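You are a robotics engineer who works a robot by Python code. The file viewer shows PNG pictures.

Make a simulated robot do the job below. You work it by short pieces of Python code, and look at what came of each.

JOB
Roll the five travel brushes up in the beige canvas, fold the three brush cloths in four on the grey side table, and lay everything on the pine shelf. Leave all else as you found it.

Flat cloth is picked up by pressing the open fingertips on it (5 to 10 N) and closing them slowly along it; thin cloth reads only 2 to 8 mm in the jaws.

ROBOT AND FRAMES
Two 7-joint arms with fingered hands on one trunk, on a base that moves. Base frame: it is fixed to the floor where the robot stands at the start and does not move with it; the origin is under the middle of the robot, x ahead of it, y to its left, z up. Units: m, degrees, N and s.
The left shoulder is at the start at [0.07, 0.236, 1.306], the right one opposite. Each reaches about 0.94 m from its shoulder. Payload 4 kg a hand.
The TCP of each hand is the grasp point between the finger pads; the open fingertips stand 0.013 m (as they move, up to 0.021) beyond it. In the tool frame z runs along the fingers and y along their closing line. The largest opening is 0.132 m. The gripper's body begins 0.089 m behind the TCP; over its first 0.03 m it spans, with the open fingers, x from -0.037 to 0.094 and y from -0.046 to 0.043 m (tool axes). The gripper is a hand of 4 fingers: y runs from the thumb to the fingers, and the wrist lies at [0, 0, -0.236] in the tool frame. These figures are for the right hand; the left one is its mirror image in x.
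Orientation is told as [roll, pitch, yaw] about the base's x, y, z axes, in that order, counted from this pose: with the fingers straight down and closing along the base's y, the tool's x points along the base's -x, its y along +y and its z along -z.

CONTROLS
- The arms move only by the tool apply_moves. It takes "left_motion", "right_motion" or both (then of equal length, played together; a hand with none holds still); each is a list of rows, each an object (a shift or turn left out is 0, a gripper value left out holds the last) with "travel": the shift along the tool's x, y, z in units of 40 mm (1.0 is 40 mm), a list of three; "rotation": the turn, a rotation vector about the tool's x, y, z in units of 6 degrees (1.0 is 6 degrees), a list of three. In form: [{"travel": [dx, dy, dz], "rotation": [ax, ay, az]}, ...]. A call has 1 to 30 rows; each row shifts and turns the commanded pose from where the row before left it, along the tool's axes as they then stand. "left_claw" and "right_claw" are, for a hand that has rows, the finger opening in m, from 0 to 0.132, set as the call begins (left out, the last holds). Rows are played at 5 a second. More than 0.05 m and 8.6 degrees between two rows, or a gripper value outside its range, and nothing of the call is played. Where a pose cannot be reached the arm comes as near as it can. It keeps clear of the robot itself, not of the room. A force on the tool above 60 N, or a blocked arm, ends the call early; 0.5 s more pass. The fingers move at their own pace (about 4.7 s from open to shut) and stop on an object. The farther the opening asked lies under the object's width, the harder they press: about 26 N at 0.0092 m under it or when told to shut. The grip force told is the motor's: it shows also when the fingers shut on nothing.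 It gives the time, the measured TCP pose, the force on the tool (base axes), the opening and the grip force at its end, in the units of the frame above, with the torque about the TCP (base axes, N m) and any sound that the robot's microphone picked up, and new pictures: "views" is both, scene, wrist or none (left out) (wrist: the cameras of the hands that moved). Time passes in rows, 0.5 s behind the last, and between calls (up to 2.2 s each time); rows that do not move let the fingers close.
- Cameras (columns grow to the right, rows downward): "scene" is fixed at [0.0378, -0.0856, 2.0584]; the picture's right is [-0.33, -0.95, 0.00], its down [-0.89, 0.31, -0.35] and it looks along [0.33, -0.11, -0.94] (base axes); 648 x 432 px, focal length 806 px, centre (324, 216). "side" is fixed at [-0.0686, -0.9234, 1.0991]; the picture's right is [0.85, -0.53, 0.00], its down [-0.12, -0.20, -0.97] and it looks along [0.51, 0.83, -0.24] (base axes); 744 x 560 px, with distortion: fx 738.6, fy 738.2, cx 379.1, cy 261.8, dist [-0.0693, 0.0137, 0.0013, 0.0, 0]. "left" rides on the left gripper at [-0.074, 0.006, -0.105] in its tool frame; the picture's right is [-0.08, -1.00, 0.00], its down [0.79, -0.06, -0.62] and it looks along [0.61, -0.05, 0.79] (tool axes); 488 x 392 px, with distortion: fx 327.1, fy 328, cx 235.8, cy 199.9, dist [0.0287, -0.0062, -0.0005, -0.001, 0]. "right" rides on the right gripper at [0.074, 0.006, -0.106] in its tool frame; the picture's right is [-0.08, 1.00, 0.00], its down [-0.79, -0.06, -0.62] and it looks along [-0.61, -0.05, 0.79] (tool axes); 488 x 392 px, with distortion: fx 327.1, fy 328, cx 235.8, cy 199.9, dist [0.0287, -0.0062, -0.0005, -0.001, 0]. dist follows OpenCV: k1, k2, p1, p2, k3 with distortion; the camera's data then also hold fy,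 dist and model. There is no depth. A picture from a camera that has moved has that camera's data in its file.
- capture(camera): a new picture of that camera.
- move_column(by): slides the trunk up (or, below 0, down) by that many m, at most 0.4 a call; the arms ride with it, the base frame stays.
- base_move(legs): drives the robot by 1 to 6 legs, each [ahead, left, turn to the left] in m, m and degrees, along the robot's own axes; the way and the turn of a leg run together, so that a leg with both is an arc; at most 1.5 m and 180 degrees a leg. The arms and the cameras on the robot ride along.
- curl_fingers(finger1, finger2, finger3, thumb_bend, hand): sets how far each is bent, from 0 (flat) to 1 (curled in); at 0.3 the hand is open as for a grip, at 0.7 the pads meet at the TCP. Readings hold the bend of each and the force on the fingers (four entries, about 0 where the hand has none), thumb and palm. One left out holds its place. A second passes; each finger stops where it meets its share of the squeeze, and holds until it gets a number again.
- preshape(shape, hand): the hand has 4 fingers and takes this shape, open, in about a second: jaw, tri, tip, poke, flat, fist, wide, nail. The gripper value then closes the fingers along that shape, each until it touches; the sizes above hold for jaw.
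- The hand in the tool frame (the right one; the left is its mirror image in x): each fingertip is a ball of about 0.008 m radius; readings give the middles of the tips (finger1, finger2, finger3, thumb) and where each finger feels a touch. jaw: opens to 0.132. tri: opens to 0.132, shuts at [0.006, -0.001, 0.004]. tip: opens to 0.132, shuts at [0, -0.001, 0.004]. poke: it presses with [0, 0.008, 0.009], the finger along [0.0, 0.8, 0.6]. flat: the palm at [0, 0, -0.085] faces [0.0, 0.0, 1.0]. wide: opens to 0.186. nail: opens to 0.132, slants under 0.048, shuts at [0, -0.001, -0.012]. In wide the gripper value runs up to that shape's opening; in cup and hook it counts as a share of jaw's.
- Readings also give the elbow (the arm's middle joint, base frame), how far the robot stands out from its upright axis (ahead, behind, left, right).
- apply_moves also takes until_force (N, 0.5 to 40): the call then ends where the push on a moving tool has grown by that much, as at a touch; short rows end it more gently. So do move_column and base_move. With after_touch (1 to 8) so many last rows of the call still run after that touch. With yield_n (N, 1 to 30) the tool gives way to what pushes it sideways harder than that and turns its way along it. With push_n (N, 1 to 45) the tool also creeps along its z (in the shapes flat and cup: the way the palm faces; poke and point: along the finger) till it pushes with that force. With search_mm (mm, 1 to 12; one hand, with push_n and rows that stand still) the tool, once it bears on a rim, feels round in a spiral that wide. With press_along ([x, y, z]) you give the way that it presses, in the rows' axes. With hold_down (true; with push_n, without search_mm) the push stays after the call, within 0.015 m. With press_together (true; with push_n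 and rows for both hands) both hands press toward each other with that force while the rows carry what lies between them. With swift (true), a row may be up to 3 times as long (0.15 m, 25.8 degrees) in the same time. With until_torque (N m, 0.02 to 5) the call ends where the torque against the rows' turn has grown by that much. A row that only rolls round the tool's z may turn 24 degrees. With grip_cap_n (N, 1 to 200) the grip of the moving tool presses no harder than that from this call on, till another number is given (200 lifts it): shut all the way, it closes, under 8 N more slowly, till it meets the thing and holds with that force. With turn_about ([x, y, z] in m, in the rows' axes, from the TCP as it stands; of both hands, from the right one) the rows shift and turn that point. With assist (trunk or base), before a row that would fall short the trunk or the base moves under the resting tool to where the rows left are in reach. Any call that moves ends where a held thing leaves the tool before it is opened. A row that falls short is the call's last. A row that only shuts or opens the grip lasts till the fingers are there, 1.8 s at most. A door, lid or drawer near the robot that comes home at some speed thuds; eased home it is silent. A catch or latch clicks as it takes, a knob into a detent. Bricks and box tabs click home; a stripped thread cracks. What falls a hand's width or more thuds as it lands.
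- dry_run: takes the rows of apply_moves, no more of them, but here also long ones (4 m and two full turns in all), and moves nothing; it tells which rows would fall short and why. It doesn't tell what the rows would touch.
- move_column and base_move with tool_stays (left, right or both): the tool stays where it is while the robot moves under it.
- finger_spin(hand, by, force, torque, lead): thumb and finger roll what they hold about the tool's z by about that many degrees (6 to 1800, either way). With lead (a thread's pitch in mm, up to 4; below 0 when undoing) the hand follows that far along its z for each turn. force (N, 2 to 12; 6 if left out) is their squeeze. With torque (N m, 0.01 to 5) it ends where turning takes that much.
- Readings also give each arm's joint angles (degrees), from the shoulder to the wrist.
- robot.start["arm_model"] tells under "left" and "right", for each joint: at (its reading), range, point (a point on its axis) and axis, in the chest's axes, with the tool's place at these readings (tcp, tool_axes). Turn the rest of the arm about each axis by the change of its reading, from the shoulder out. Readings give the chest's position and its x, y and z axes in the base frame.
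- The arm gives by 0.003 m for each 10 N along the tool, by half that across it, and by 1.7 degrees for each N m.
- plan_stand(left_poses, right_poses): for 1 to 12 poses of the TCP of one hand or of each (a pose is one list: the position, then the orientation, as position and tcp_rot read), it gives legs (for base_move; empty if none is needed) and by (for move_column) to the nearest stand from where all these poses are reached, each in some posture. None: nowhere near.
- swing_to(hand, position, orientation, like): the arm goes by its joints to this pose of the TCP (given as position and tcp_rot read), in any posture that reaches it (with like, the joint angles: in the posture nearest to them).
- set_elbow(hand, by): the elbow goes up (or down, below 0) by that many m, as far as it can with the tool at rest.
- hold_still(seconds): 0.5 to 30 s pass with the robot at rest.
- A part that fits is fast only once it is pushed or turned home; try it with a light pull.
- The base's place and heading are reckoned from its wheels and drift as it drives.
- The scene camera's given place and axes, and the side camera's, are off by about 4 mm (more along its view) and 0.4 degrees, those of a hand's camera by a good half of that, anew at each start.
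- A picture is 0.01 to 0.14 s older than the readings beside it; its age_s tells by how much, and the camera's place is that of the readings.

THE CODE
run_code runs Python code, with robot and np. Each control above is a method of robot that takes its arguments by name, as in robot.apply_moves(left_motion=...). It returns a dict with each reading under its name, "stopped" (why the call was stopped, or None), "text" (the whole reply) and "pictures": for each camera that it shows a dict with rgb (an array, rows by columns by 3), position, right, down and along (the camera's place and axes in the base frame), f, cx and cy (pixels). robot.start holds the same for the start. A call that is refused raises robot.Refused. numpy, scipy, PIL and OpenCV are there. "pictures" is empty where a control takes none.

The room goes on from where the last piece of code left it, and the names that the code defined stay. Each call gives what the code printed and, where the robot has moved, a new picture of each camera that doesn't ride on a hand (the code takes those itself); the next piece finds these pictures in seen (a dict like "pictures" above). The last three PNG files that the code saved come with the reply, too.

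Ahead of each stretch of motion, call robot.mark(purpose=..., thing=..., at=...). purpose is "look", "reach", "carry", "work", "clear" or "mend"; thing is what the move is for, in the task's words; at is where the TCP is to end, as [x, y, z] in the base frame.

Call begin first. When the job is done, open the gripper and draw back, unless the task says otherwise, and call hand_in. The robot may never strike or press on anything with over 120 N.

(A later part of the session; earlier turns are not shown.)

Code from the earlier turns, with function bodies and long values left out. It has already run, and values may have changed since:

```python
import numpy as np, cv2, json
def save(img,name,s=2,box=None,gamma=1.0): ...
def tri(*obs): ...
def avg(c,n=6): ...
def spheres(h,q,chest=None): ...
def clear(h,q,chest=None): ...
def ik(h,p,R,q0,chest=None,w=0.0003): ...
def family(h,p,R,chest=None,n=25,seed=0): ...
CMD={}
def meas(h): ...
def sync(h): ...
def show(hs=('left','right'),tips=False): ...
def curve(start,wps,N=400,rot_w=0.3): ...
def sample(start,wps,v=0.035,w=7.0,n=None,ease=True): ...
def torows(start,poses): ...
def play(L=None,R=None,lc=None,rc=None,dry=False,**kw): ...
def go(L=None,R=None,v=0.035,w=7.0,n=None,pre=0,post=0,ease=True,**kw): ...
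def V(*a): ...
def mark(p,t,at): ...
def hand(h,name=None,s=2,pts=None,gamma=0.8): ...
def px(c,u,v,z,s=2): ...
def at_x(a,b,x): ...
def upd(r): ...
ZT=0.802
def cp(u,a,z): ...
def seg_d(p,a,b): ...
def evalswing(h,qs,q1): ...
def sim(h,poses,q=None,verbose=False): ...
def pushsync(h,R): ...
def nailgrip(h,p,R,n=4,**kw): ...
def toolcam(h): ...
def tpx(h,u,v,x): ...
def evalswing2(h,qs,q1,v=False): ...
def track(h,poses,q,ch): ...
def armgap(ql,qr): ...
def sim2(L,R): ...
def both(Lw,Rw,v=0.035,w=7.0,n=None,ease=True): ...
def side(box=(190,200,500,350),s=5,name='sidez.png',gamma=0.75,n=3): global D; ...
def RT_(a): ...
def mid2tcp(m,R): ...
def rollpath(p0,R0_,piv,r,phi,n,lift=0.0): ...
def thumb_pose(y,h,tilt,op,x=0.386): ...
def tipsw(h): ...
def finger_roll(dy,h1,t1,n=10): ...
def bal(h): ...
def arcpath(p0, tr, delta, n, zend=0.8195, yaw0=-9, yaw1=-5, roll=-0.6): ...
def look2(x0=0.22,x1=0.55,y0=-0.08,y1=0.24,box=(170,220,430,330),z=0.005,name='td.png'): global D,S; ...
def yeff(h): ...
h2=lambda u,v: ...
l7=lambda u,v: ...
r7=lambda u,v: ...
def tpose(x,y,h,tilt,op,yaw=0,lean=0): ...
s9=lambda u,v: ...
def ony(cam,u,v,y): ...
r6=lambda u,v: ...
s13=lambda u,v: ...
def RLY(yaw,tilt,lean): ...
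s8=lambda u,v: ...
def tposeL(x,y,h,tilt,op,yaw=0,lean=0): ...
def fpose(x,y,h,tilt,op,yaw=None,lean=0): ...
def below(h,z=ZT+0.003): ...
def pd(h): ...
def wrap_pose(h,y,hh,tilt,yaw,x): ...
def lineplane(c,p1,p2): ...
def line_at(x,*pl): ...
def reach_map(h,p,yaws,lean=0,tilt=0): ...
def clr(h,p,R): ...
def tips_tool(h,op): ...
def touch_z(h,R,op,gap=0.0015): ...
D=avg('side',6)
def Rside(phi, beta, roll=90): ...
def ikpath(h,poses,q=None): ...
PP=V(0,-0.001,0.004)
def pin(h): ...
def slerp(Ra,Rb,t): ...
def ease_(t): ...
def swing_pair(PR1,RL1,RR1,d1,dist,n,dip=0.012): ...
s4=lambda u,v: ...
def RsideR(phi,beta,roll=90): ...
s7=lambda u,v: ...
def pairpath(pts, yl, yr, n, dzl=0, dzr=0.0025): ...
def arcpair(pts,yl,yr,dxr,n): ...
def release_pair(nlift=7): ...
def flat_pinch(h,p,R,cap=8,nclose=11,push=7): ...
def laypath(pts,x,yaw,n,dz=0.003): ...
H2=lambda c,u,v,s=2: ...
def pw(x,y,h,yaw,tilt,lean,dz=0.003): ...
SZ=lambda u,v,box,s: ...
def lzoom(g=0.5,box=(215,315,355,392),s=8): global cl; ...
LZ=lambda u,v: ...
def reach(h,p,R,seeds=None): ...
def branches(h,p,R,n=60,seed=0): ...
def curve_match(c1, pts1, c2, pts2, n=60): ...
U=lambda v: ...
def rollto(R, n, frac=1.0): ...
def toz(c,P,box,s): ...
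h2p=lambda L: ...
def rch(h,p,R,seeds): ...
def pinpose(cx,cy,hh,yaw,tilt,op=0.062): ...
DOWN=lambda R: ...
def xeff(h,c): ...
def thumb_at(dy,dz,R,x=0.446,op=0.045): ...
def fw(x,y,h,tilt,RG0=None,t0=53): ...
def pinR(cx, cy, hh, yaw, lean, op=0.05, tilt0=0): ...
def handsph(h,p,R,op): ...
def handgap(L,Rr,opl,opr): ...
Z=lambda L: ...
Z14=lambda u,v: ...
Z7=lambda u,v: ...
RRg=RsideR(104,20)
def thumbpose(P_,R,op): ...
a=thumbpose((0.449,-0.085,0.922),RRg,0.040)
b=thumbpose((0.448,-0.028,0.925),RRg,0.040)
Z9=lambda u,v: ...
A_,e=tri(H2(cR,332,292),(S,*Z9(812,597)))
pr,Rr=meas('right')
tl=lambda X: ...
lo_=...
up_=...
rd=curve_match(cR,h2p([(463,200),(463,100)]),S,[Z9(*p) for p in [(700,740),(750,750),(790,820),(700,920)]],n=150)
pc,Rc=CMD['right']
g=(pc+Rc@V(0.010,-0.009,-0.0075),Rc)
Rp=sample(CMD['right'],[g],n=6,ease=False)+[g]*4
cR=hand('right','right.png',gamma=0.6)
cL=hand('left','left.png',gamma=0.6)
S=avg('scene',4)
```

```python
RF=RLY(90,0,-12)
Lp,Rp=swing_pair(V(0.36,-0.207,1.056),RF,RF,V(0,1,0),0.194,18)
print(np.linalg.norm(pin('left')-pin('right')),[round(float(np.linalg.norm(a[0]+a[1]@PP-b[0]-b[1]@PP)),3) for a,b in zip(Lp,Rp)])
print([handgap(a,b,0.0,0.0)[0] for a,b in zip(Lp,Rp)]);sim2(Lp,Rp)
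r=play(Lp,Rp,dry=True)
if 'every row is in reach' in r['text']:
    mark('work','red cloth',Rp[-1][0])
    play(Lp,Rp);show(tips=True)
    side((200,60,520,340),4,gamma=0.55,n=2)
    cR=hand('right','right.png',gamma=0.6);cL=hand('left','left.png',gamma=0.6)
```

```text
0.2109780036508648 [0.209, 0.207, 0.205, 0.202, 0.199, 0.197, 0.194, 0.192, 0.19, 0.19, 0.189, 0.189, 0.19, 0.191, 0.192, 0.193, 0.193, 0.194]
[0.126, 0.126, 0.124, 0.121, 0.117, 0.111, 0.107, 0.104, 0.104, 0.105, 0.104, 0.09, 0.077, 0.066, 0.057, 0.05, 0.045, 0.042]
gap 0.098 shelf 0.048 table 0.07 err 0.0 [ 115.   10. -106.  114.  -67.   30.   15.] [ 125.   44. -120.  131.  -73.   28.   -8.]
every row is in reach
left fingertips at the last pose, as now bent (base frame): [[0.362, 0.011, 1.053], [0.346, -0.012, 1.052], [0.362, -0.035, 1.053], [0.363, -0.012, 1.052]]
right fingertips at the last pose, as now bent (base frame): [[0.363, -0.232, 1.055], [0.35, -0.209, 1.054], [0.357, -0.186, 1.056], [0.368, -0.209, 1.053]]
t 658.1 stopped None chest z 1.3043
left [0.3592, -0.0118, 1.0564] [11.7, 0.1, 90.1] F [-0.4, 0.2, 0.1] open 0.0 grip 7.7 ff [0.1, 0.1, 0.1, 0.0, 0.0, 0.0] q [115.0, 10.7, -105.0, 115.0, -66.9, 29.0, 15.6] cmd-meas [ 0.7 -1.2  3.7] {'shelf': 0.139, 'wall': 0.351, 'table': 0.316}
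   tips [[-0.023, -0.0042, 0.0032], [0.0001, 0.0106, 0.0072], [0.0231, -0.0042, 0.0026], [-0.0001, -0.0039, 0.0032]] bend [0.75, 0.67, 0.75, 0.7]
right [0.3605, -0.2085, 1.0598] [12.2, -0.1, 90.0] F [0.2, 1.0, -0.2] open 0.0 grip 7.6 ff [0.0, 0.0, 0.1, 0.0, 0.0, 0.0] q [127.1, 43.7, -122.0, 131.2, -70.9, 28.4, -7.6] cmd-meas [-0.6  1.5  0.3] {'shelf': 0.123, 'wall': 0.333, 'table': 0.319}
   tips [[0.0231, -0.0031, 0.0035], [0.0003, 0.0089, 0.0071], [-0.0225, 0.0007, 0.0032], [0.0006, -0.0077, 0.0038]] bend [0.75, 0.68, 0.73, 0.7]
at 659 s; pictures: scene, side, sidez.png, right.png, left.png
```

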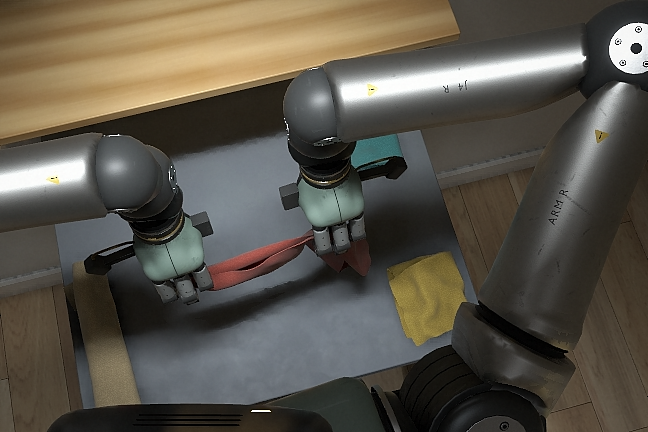

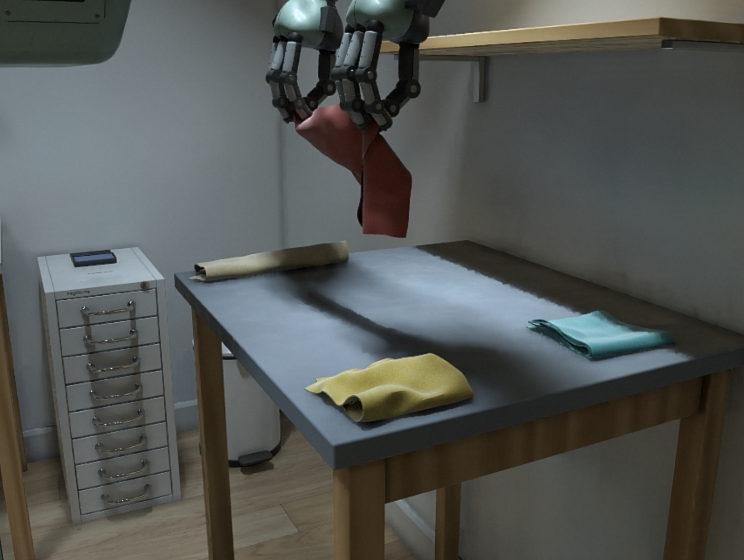

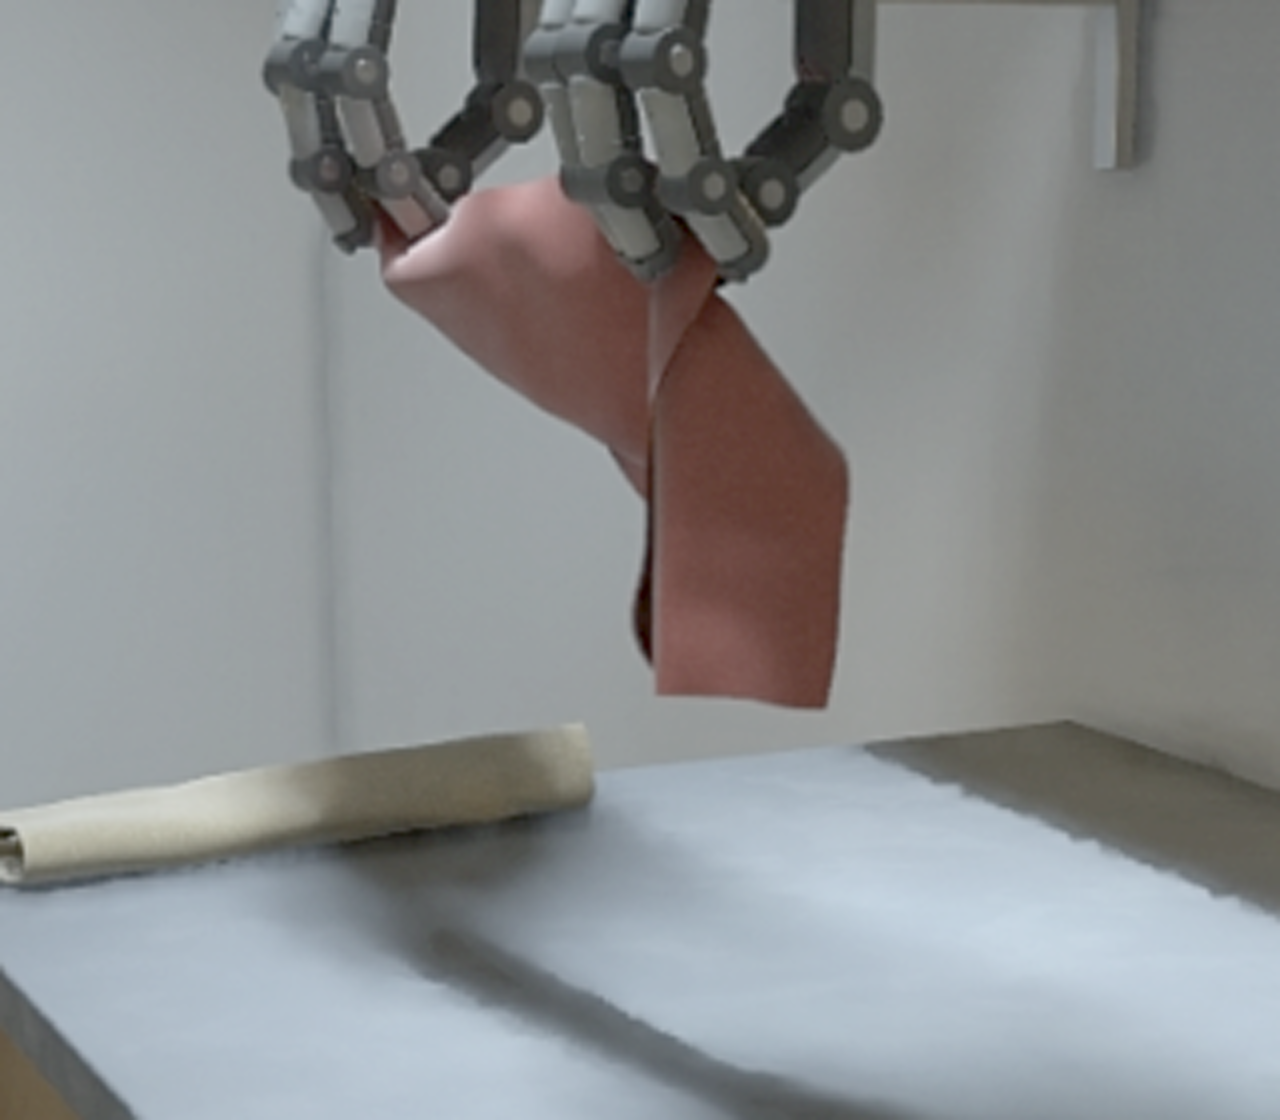

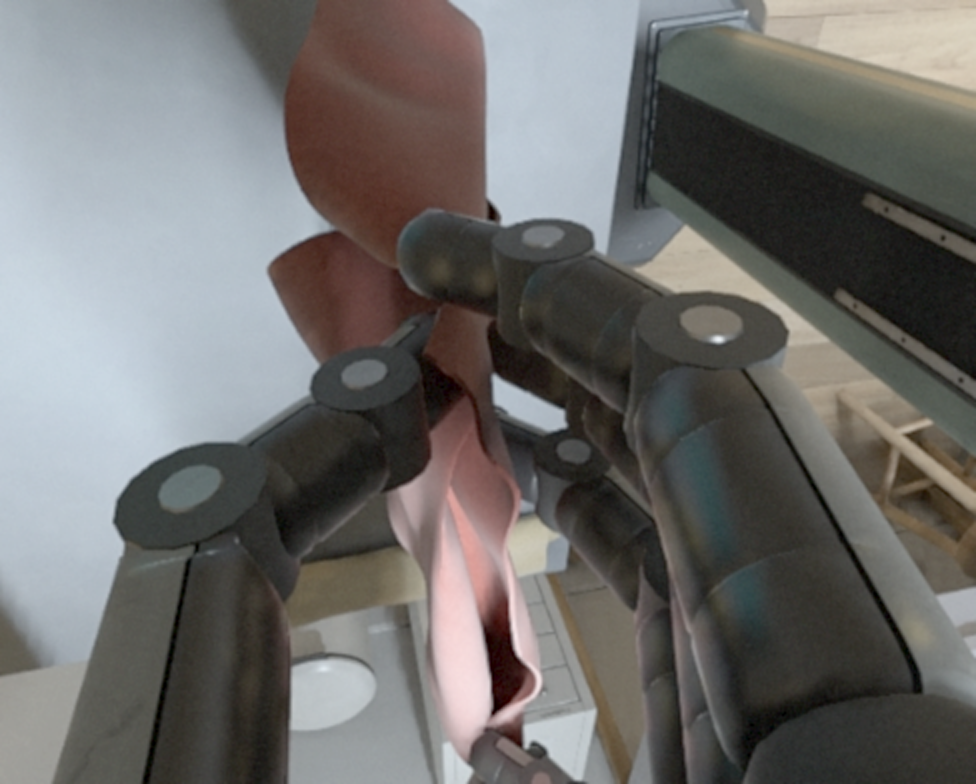

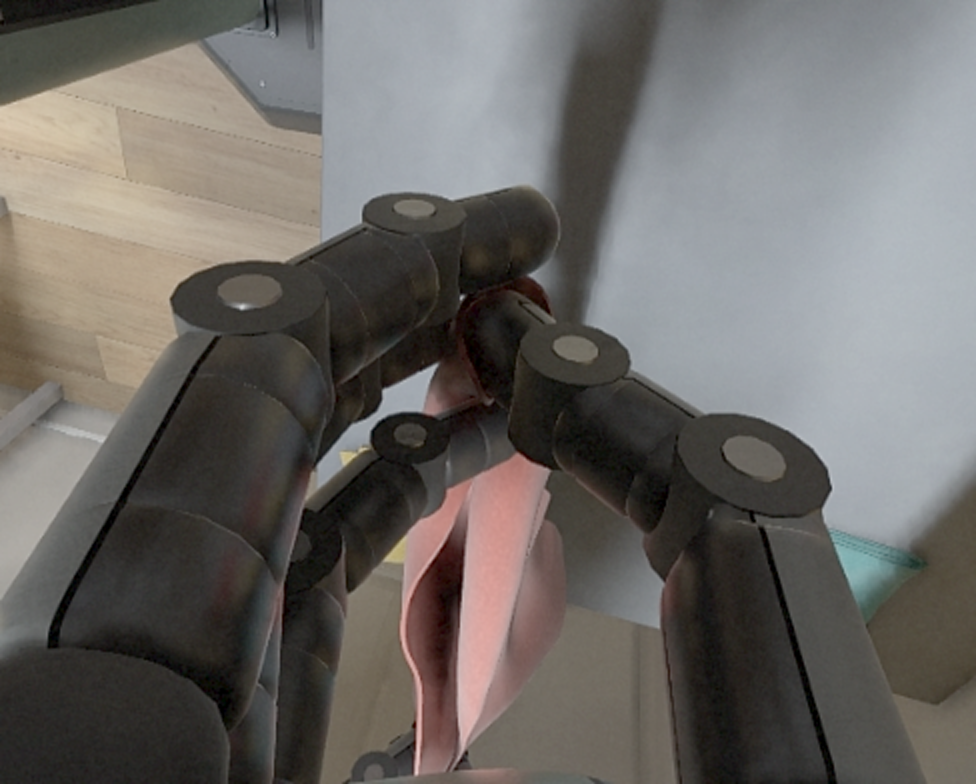

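```python
RL1=RLY(85,0,2);RR1=RsideR(90,18)
PL1=V(0.43,-0.03,1.130);d1=U(V(0.004,0.062,0.200));PR1=PL1-0.209*d1;print(PR1)
Lp,Rp=swing_pair(PR1,RL1,RR1,d1,0.209,14,dip=0.006)
print([handgap(a,b,0.0,0.0)[0] for a,b in zip(Lp,Rp)]);sim2(Lp,Rp)
r=play(Lp,Rp,dry=True)
if 'every row is in reach' in r['text']:
    mark('mend','red cloth',Rp[-1][0])
    play(Lp,Rp);show(tips=True)
    side((250,30,480,310),4,gamma=0.55,n=2)
    cR=hand('right','right.png',gamma=0.6)
    S=avg('scene',4);save(S['rgb'],'scene.png',9,box=(150,185,300,310),gamma=0.55)
```

```text
[ 0.42600817 -0.09187335  0.93040853]
[0.048, 0.057, 0.068, 0.081, 0.097, 0.113, 0.13, 0.136, 0.139, 0.141, 0.143, 0.145, 0.147, 0.148]
gap 0.103 shelf 0.082 table 0.069 err 0.0 [ 126.    7. -104.  107.  -71.   29.    6.] [  77.   61. -124.  107.    3.   37.  -40.]
every row is in reach
left fingertips at the last pose, as now bent (base frame): [[0.434, -0.006, 1.128], [0.417, -0.027, 1.123], [0.43, -0.052, 1.128], [0.432, -0.029, 1.128]]
right fingertips at the last pose, as now bent (base frame): [[0.429, -0.101, 0.908], [0.416, -0.09, 0.929], [0.424, -0.086, 0.951], [0.433, -0.093, 0.93]]
t 662.3 stopped None chest z 1.3043
left [0.4281, -0.0288, 1.1303] [-2.0, -0.1, 85.4] F [-0.5, 0.8, -1.0] open 0.0 grip 8.4 ff [0.0, 0.1, 0.0, 0.0, 0.0, 0.0] q [125.6, 8.2, -103.5, 109.1, -70.6, 28.4, 7.2] cmd-meas [ 0.8 -1.1  3.7] {'shelf': 0.117, 'wall': 0.33, 'table': 0.392}
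   tips [[-0.023, -0.0042, 0.0032], [0.0001, 0.0106, 0.0072], [0.0231, -0.0042, 0.0026], [-0.0001, -0.0039, 0.0032]] bend [0.75, 0.67, 0.75, 0.7]
right [0.425, -0.0972, 0.9308] [0.7, -72.0, 89.3] F [0.1, 0.5, 0.1] open 0.0 grip 7.6 ff [0.1, 0.1, 0.0, 0.1, 0.0, 0.0] q [75.3, 61.9, -121.8, 107.3, 1.3, 36.0, -40.8] cmd-meas [0.  1.5 0.8] {'shelf': 0.132, 'wall': 0.31, 'table': 0.07}
   tips [[0.0231, -0.0031, 0.0035], [0.0003, 0.0089, 0.0071], [-0.0225, 0.0007, 0.0032], [0.0006, -0.0077, 0.0038]] bend [0.75, 0.68, 0.73, 0.7]
at 663 s; pictures: scene, side, sidez.png, right.png, scene.png
```

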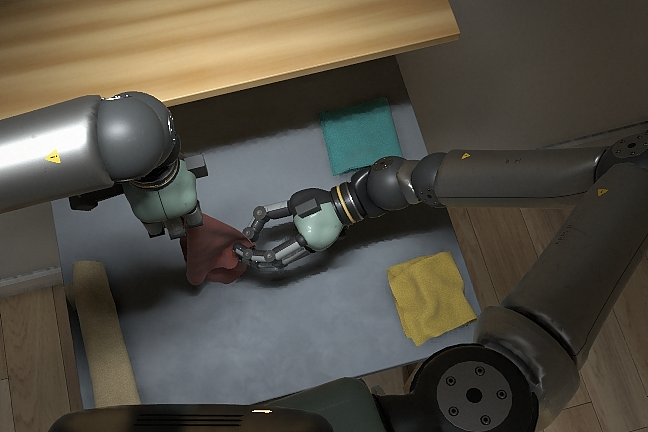

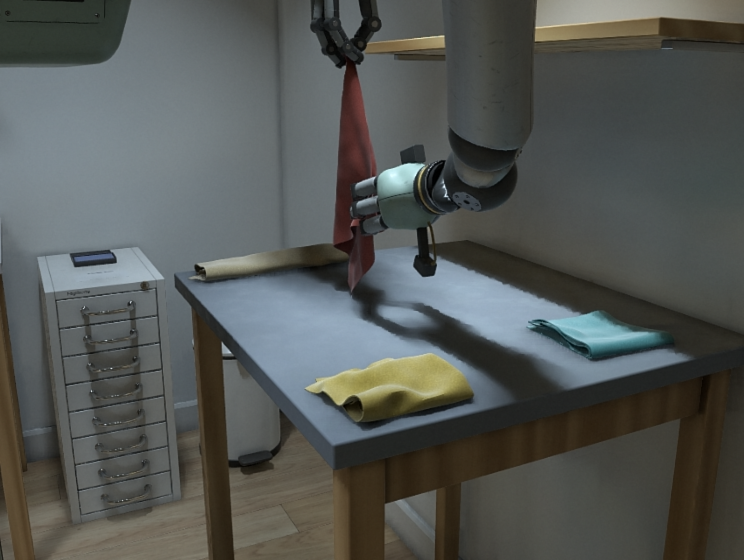

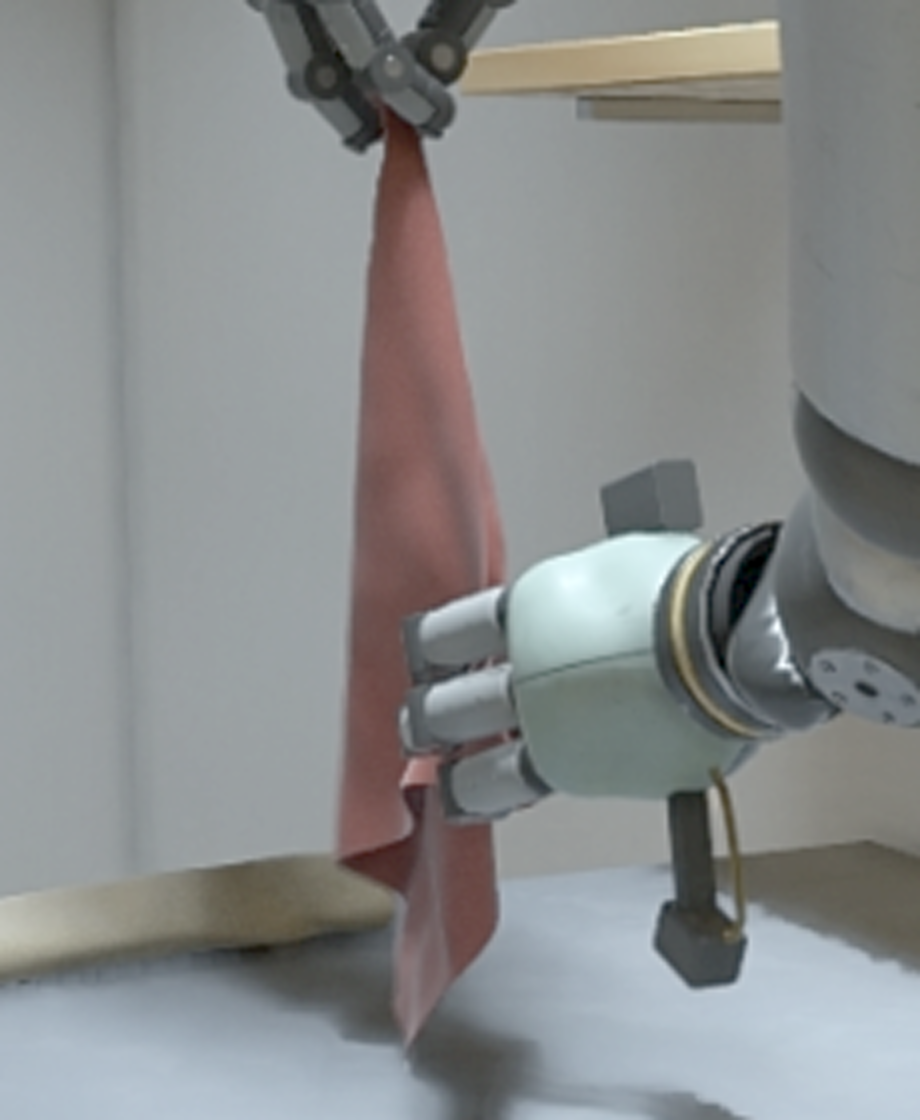

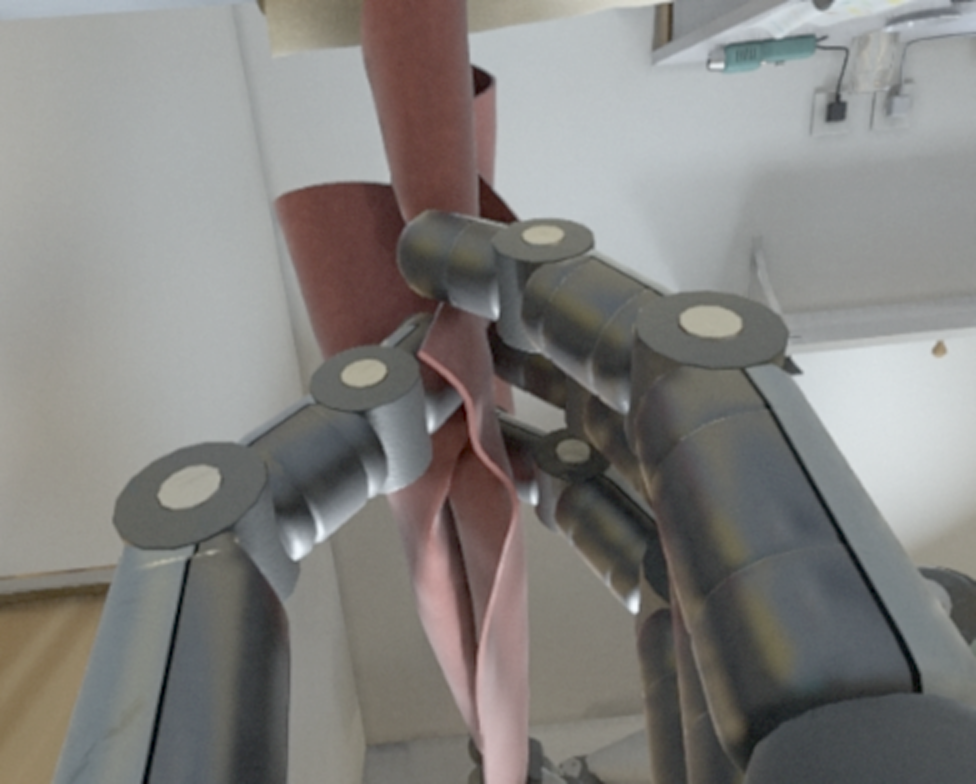

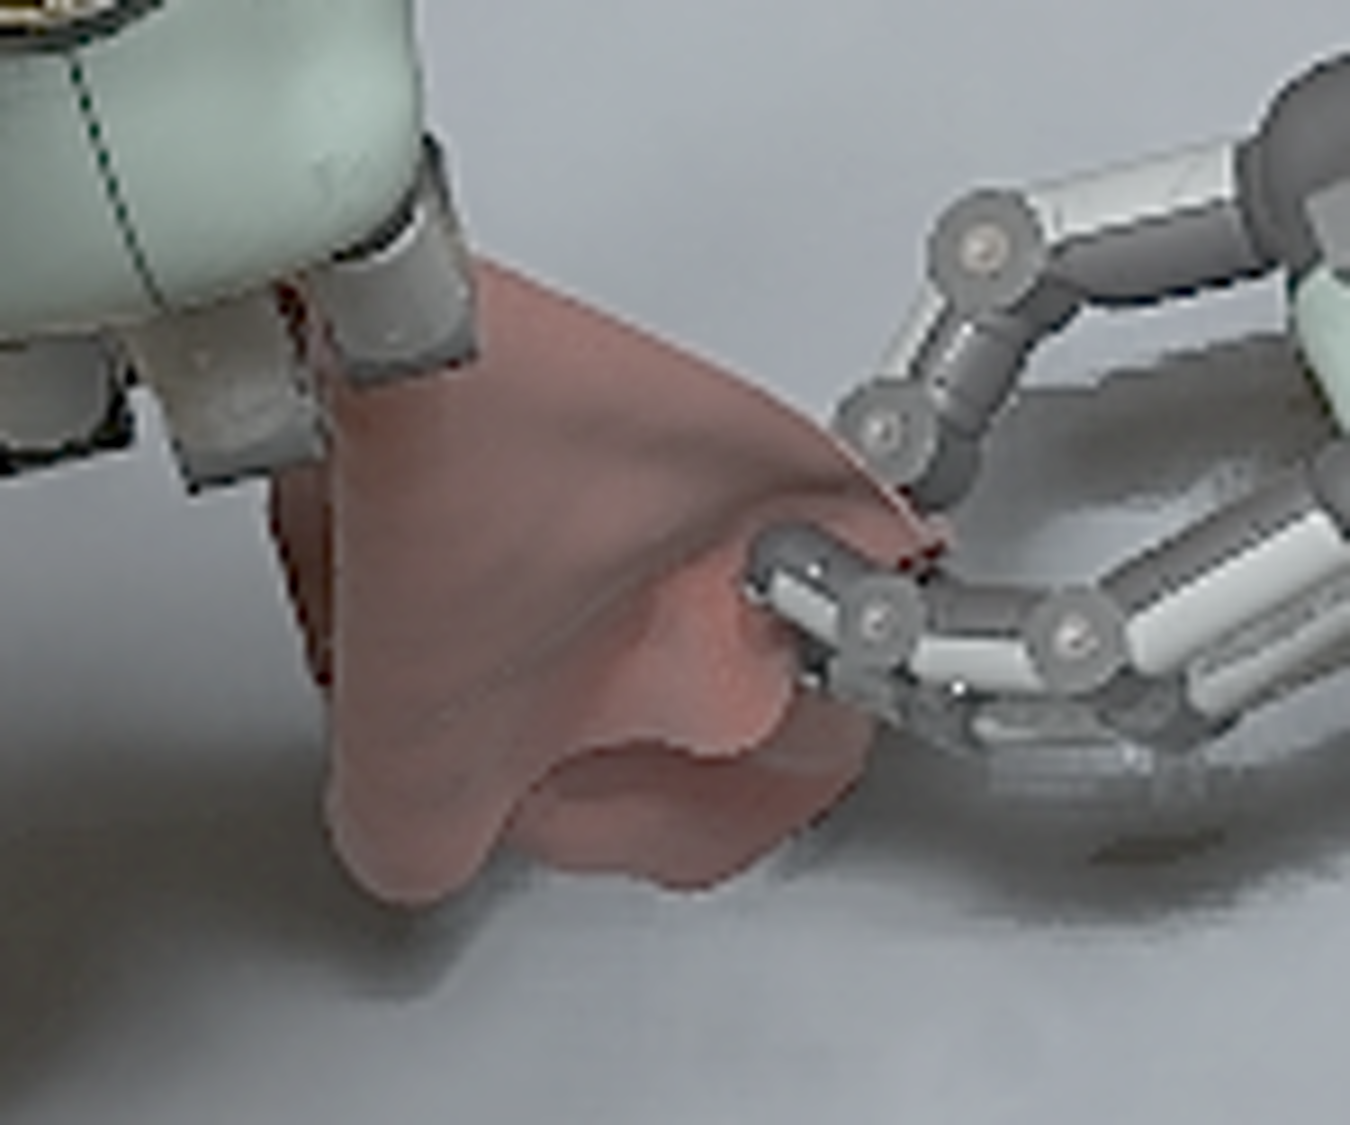

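```python
mark('mend','red cloth',CMD['right'][0])
play(R=[CMD['right']]*5,rc=0.014);show(['right'],True)
```

```text
t 664.4 stopped None chest z 1.3043
right [0.4255, -0.0971, 0.9311] [0.7, -72.0, 89.2] F [0.2, 0.1, -0.2] open 0.0144 grip 0.0 ff [0.0, 0.0, 0.0, 0.0, 0.1, 0.0] q [75.4, 61.9, -121.7, 107.3, 1.2, 35.9, -40.8] cmd-meas [-0.5  1.4  0.5] {'shelf': 0.131, 'wall': 0.309, 'table': 0.071}
   tips [[0.0229, 0.0154, 0.0053], [-0.0004, 0.0151, 0.0045], [-0.0224, 0.0152, 0.0048], [-0.0001, -0.0172, 0.0043]] bend [0.66, 0.66, 0.66, 0.66]
at 665 s; pictures: scene, side
```

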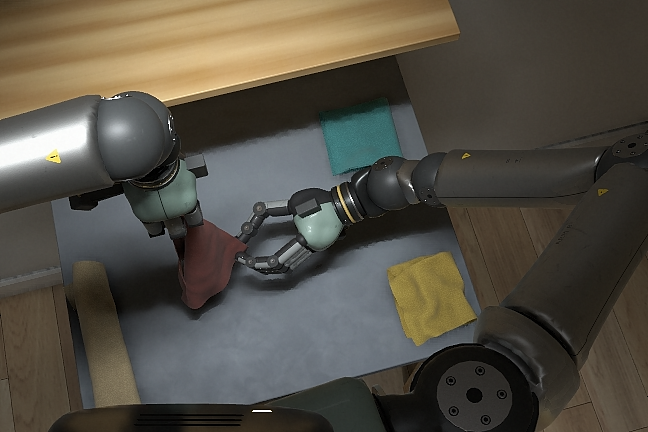

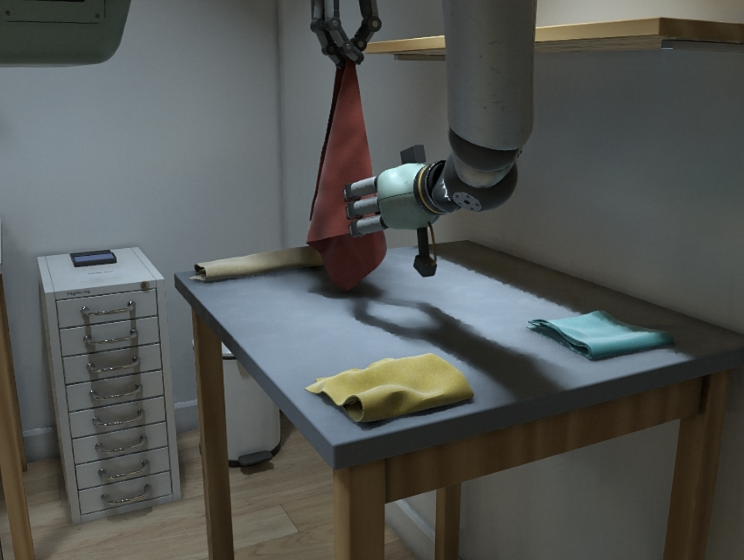

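```python
cR=hand('right','right.png',gamma=0.6)
S=avg('scene',4);save(S['rgb'],'scene.png',9,box=(150,185,300,310),gamma=0.55)
side((250,30,480,310),4,gamma=0.55,n=2)
```

```text
at 666 s; pictures: right.png, scene.png, sidez.png
```

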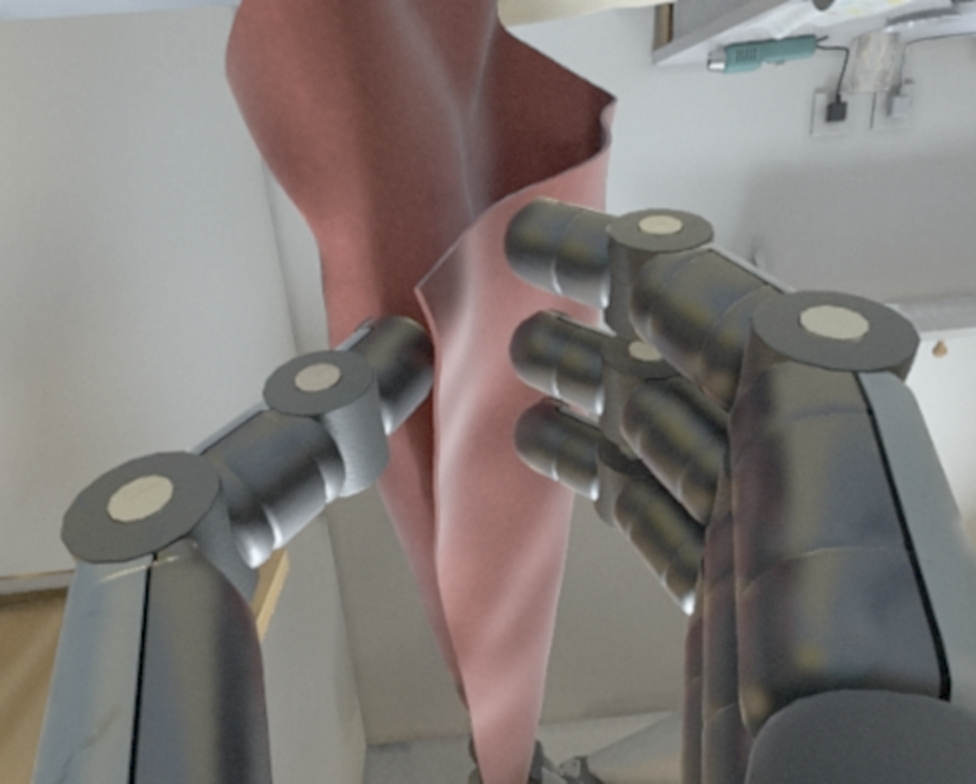

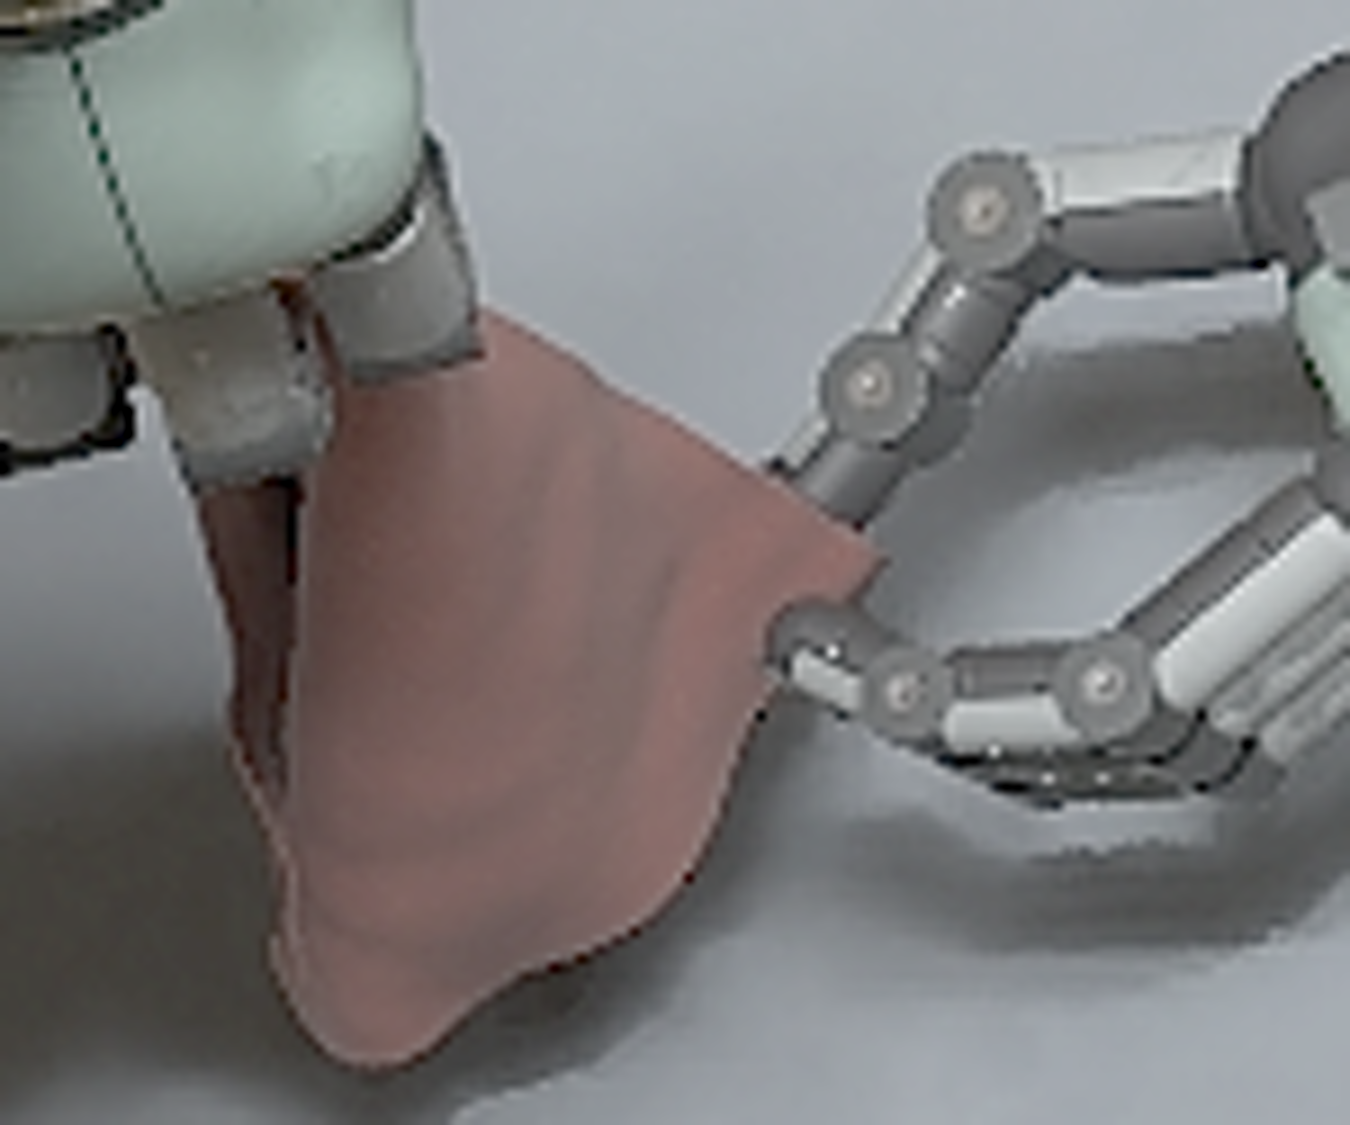

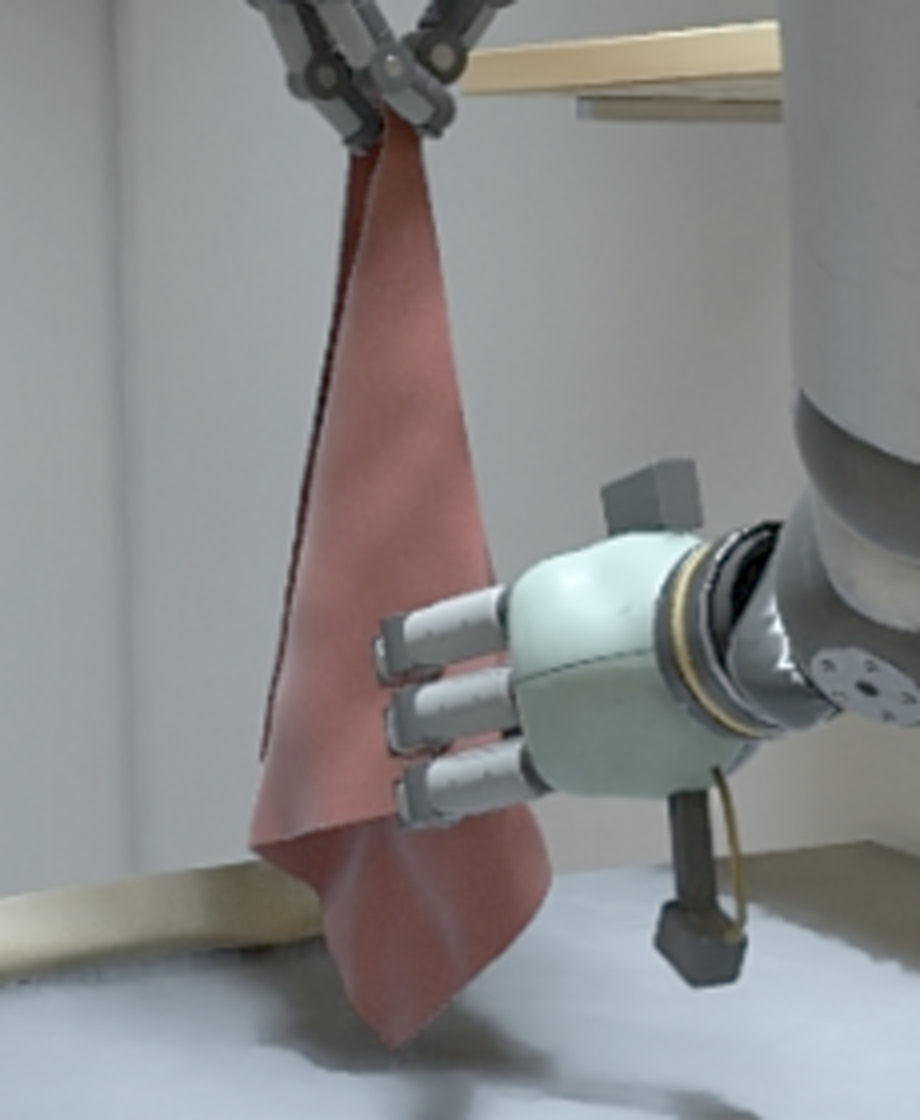

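```python
Z9=lambda u,v:SZ(u,v,(150,185),9)
A_,e=tri(H2(cR,416,289),(S,*Z9(885,560)));pr,Rr=meas('right')
print(A_,e,tl(A_))
up_=curve_match(cR,h2p([(432,335),(436,400),(436,500)]),S,[Z9(*p) for p in [(885,560),(780,485),(690,425),(600,380)]],n=150);print(tl(up_))
lo_=curve_match(cR,h2p([(450,250),(490,208),(560,175)]),S,[Z9(*p) for p in [(885,560),(830,620),(765,705),(690,875),(600,950)]],n=150);print(tl(lo_))
print(toz(S,tipsw('right')+[0,0,ZT],(150,185),9))
```

```text
[ 0.4325 -0.1011  0.9147] [0.0008, 0.0008] [ 0.0168 -0.0071  0.0013]
   (array([ 0.4314, -0.0987,  0.9244]), [0.0, 0.0])
   (array([ 0.4325, -0.0941,  0.9393]), [0.0, 0.0])
   (array([ 0.4359, -0.0844,  0.9676]), [0.0, 0.0])
[[ 0.0068 -0.0059  0.0006]
 [-0.0088 -0.007   0.0003]
 [-0.0387 -0.0102  0.0008]]
   (array([ 0.4272, -0.0911,  0.9098]), [0.0001, 0.0001])
   (array([ 0.419 , -0.0766,  0.9035]), [0.0001, 0.0001])
   (array([ 0.4025, -0.0608,  0.8986]), [0.0001, 0.0001])
[[ 0.0184 -0.0018  0.0123]
 [ 0.0199  0.0064  0.028 ]
 [ 0.0198  0.023   0.0445]]
[[916. 694.]
 [866. 663.]
 [812. 638.]
 [810. 485.]]
at 666 s; pictures: none, as the robot has not moved
```

```python
pc,Rc=CMD['right'];g=(pc+Rc@V(0.001,-0.003,0.021),Rc)
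mark('mend','second corner of the red cloth',g[0])
play(R=[g]);show(['right'],False)
cR=hand('right','right.png',gamma=0.6)
S=avg('scene',4);save(S['rgb'],'scene.png',9,box=(150,185,300,310),gamma=0.55)
```

```text
t 666.9 stopped None chest z 1.3043
right [0.4287, -0.0777, 0.9234] [0.6, -72.0, 89.2] F [-0.1, 0.3, -0.5] open 0.0144 grip 0.0 ff [0.1, 0.0, 0.0, 0.0, 0.0, 0.1] q [73.5, 59.0, -120.6, 106.4, 2.3, 33.8, -40.2] cmd-meas [-0.7  1.7  0.8] {'shelf': 0.134, 'wall': 0.308, 'table': 0.063}
at 667 s; pictures: scene, side, right.png, scene.png
```

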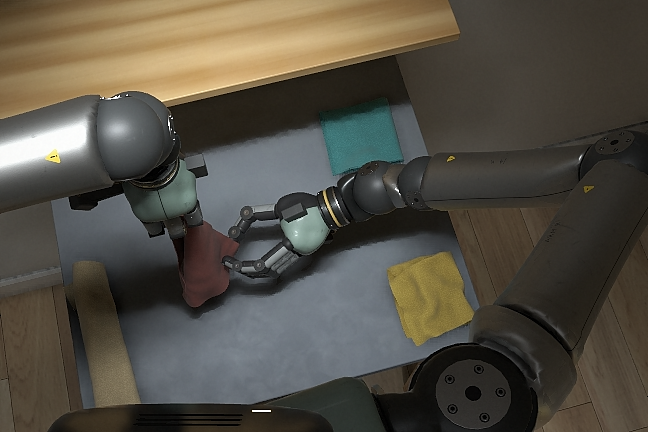

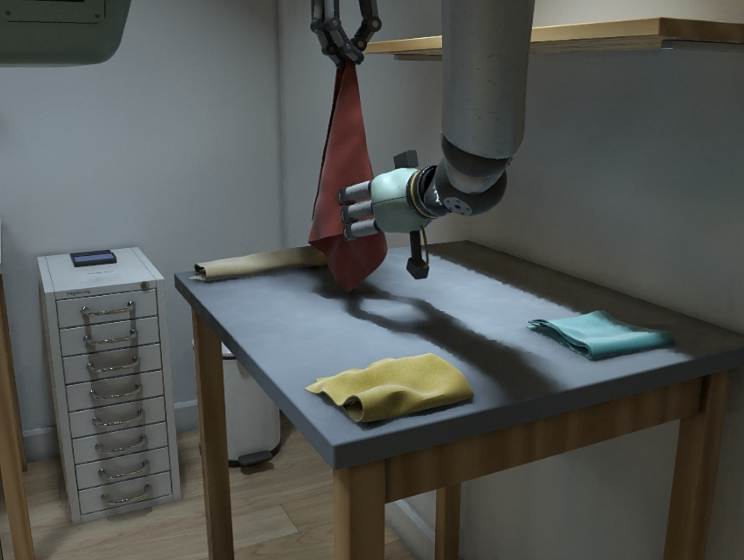

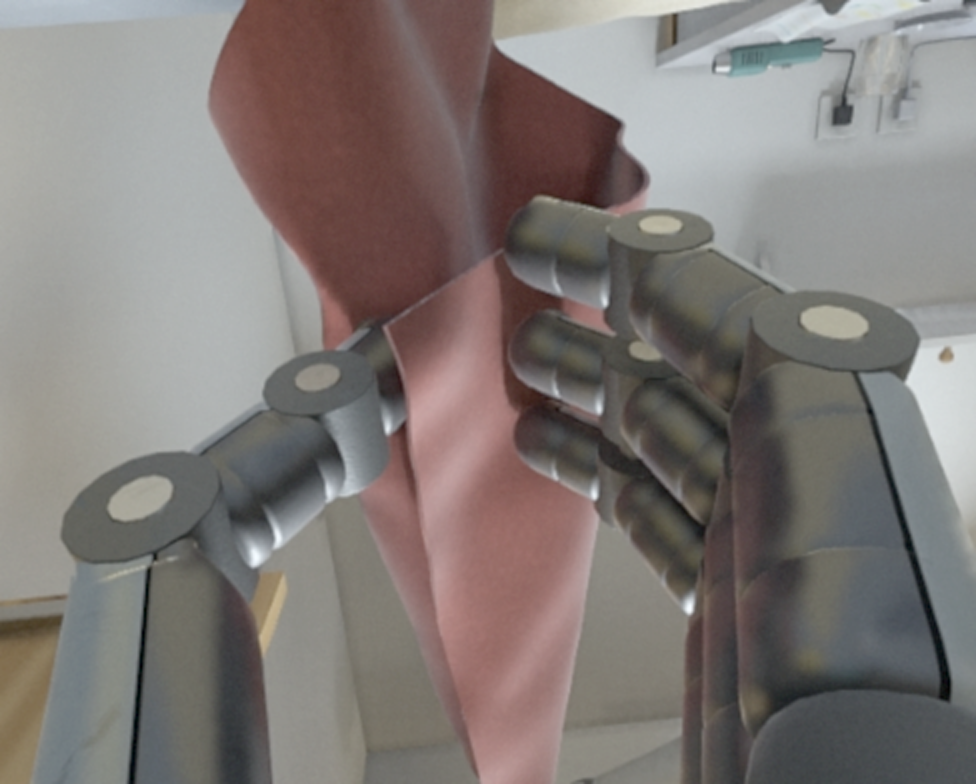

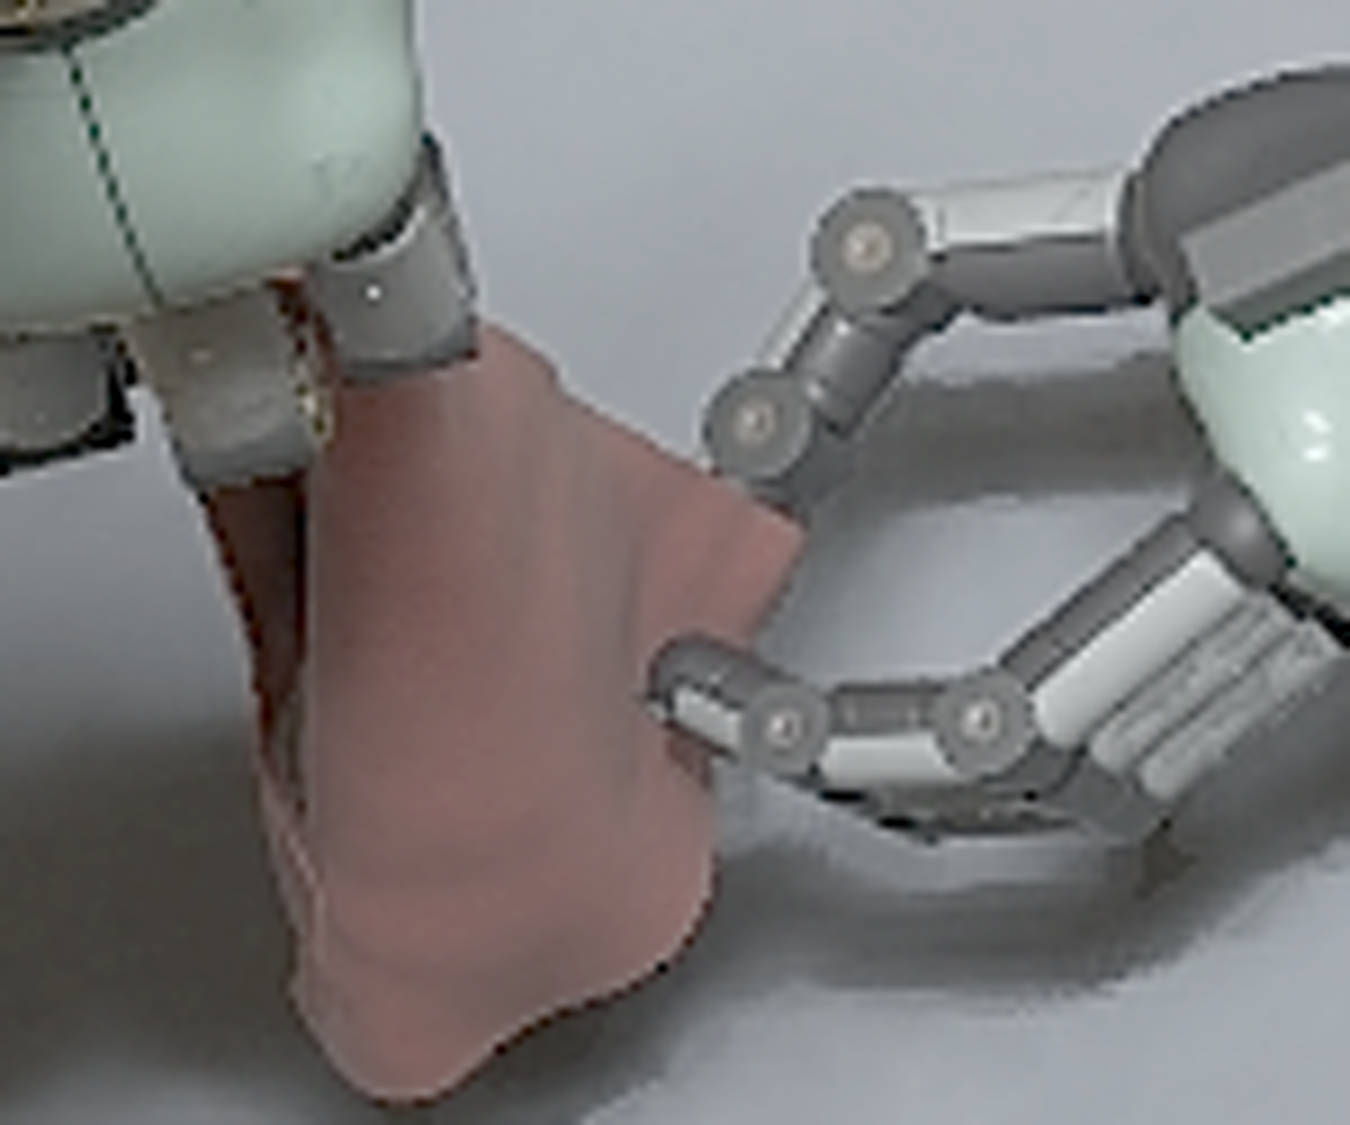

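```python
A_,e=tri(H2(cR,385,326),(S,*Z9(808,527)));pr,Rr=meas('right')
print(A_,e,tl(A_))
up_=curve_match(cR,h2p([(405,380),(412,470),(432,570)]),S,[Z9(*p) for p in [(808,527),(700,470),(620,425),(555,385)]],n=150);print(tl(up_))
lo_=curve_match(cR,h2p([(440,290),(500,252),(615,207)]),S,[Z9(*p) for p in [(808,527),(750,635),(712,760),(712,880),(660,970)]],n=150);print(tl(lo_))
side((250,30,480,310),4,gamma=0.55,n=4)
print('valley',curve_match(cR,h2p([(465,230),(465,160),(440,80)]),D,[SZ(u,v,(250,30),4) for u,v in [(385,820),(420,890),(460,970)]],n=50))
```

```text
[ 0.4415 -0.0904  0.9121] [0.0006, 0.0006] [ 0.0146 -0.0129 -0.0086]
   (array([ 0.4386, -0.0905,  0.9219]), [0.0001, 0.0001])
   (array([ 0.4406, -0.0817,  0.9439]), [0.0, 0.0])
   (array([ 0.4403, -0.0723,  0.9742]), [0.0, 0.0])
[[ 0.0053 -0.01   -0.0117]
 [-0.0183 -0.0118 -0.0101]
 [-0.05   -0.0114 -0.0105]]
   (array([ 0.4318, -0.0791,  0.9083]), [0.0, 0.0])
   (array([ 0.4201, -0.0694,  0.9035]), [0.0, 0.0])
   (array([ 0.3957, -0.0584,  0.8976]), [0.0001, 0.0001])
[[ 0.0148 -0.0032  0.0033]
 [ 0.0164  0.0086  0.014 ]
 [ 0.0187  0.033   0.0262]]
   (array([ 0.4252, -0.0426,  0.8972]), [0.0049, 0.0049])
   (array([ 0.4266, -0.0413,  0.886 ]), [0.0, 0.0])
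   (array([ 0.4301, -0.0524,  0.8703]), [0.0002, 0.0002])
valley [[ 0.4252 -0.0426  0.8972]
 [ 0.4266 -0.0413  0.886 ]
 [ 0.4301 -0.0524  0.8703]]
at 667 s; pictures: sidez.png
```

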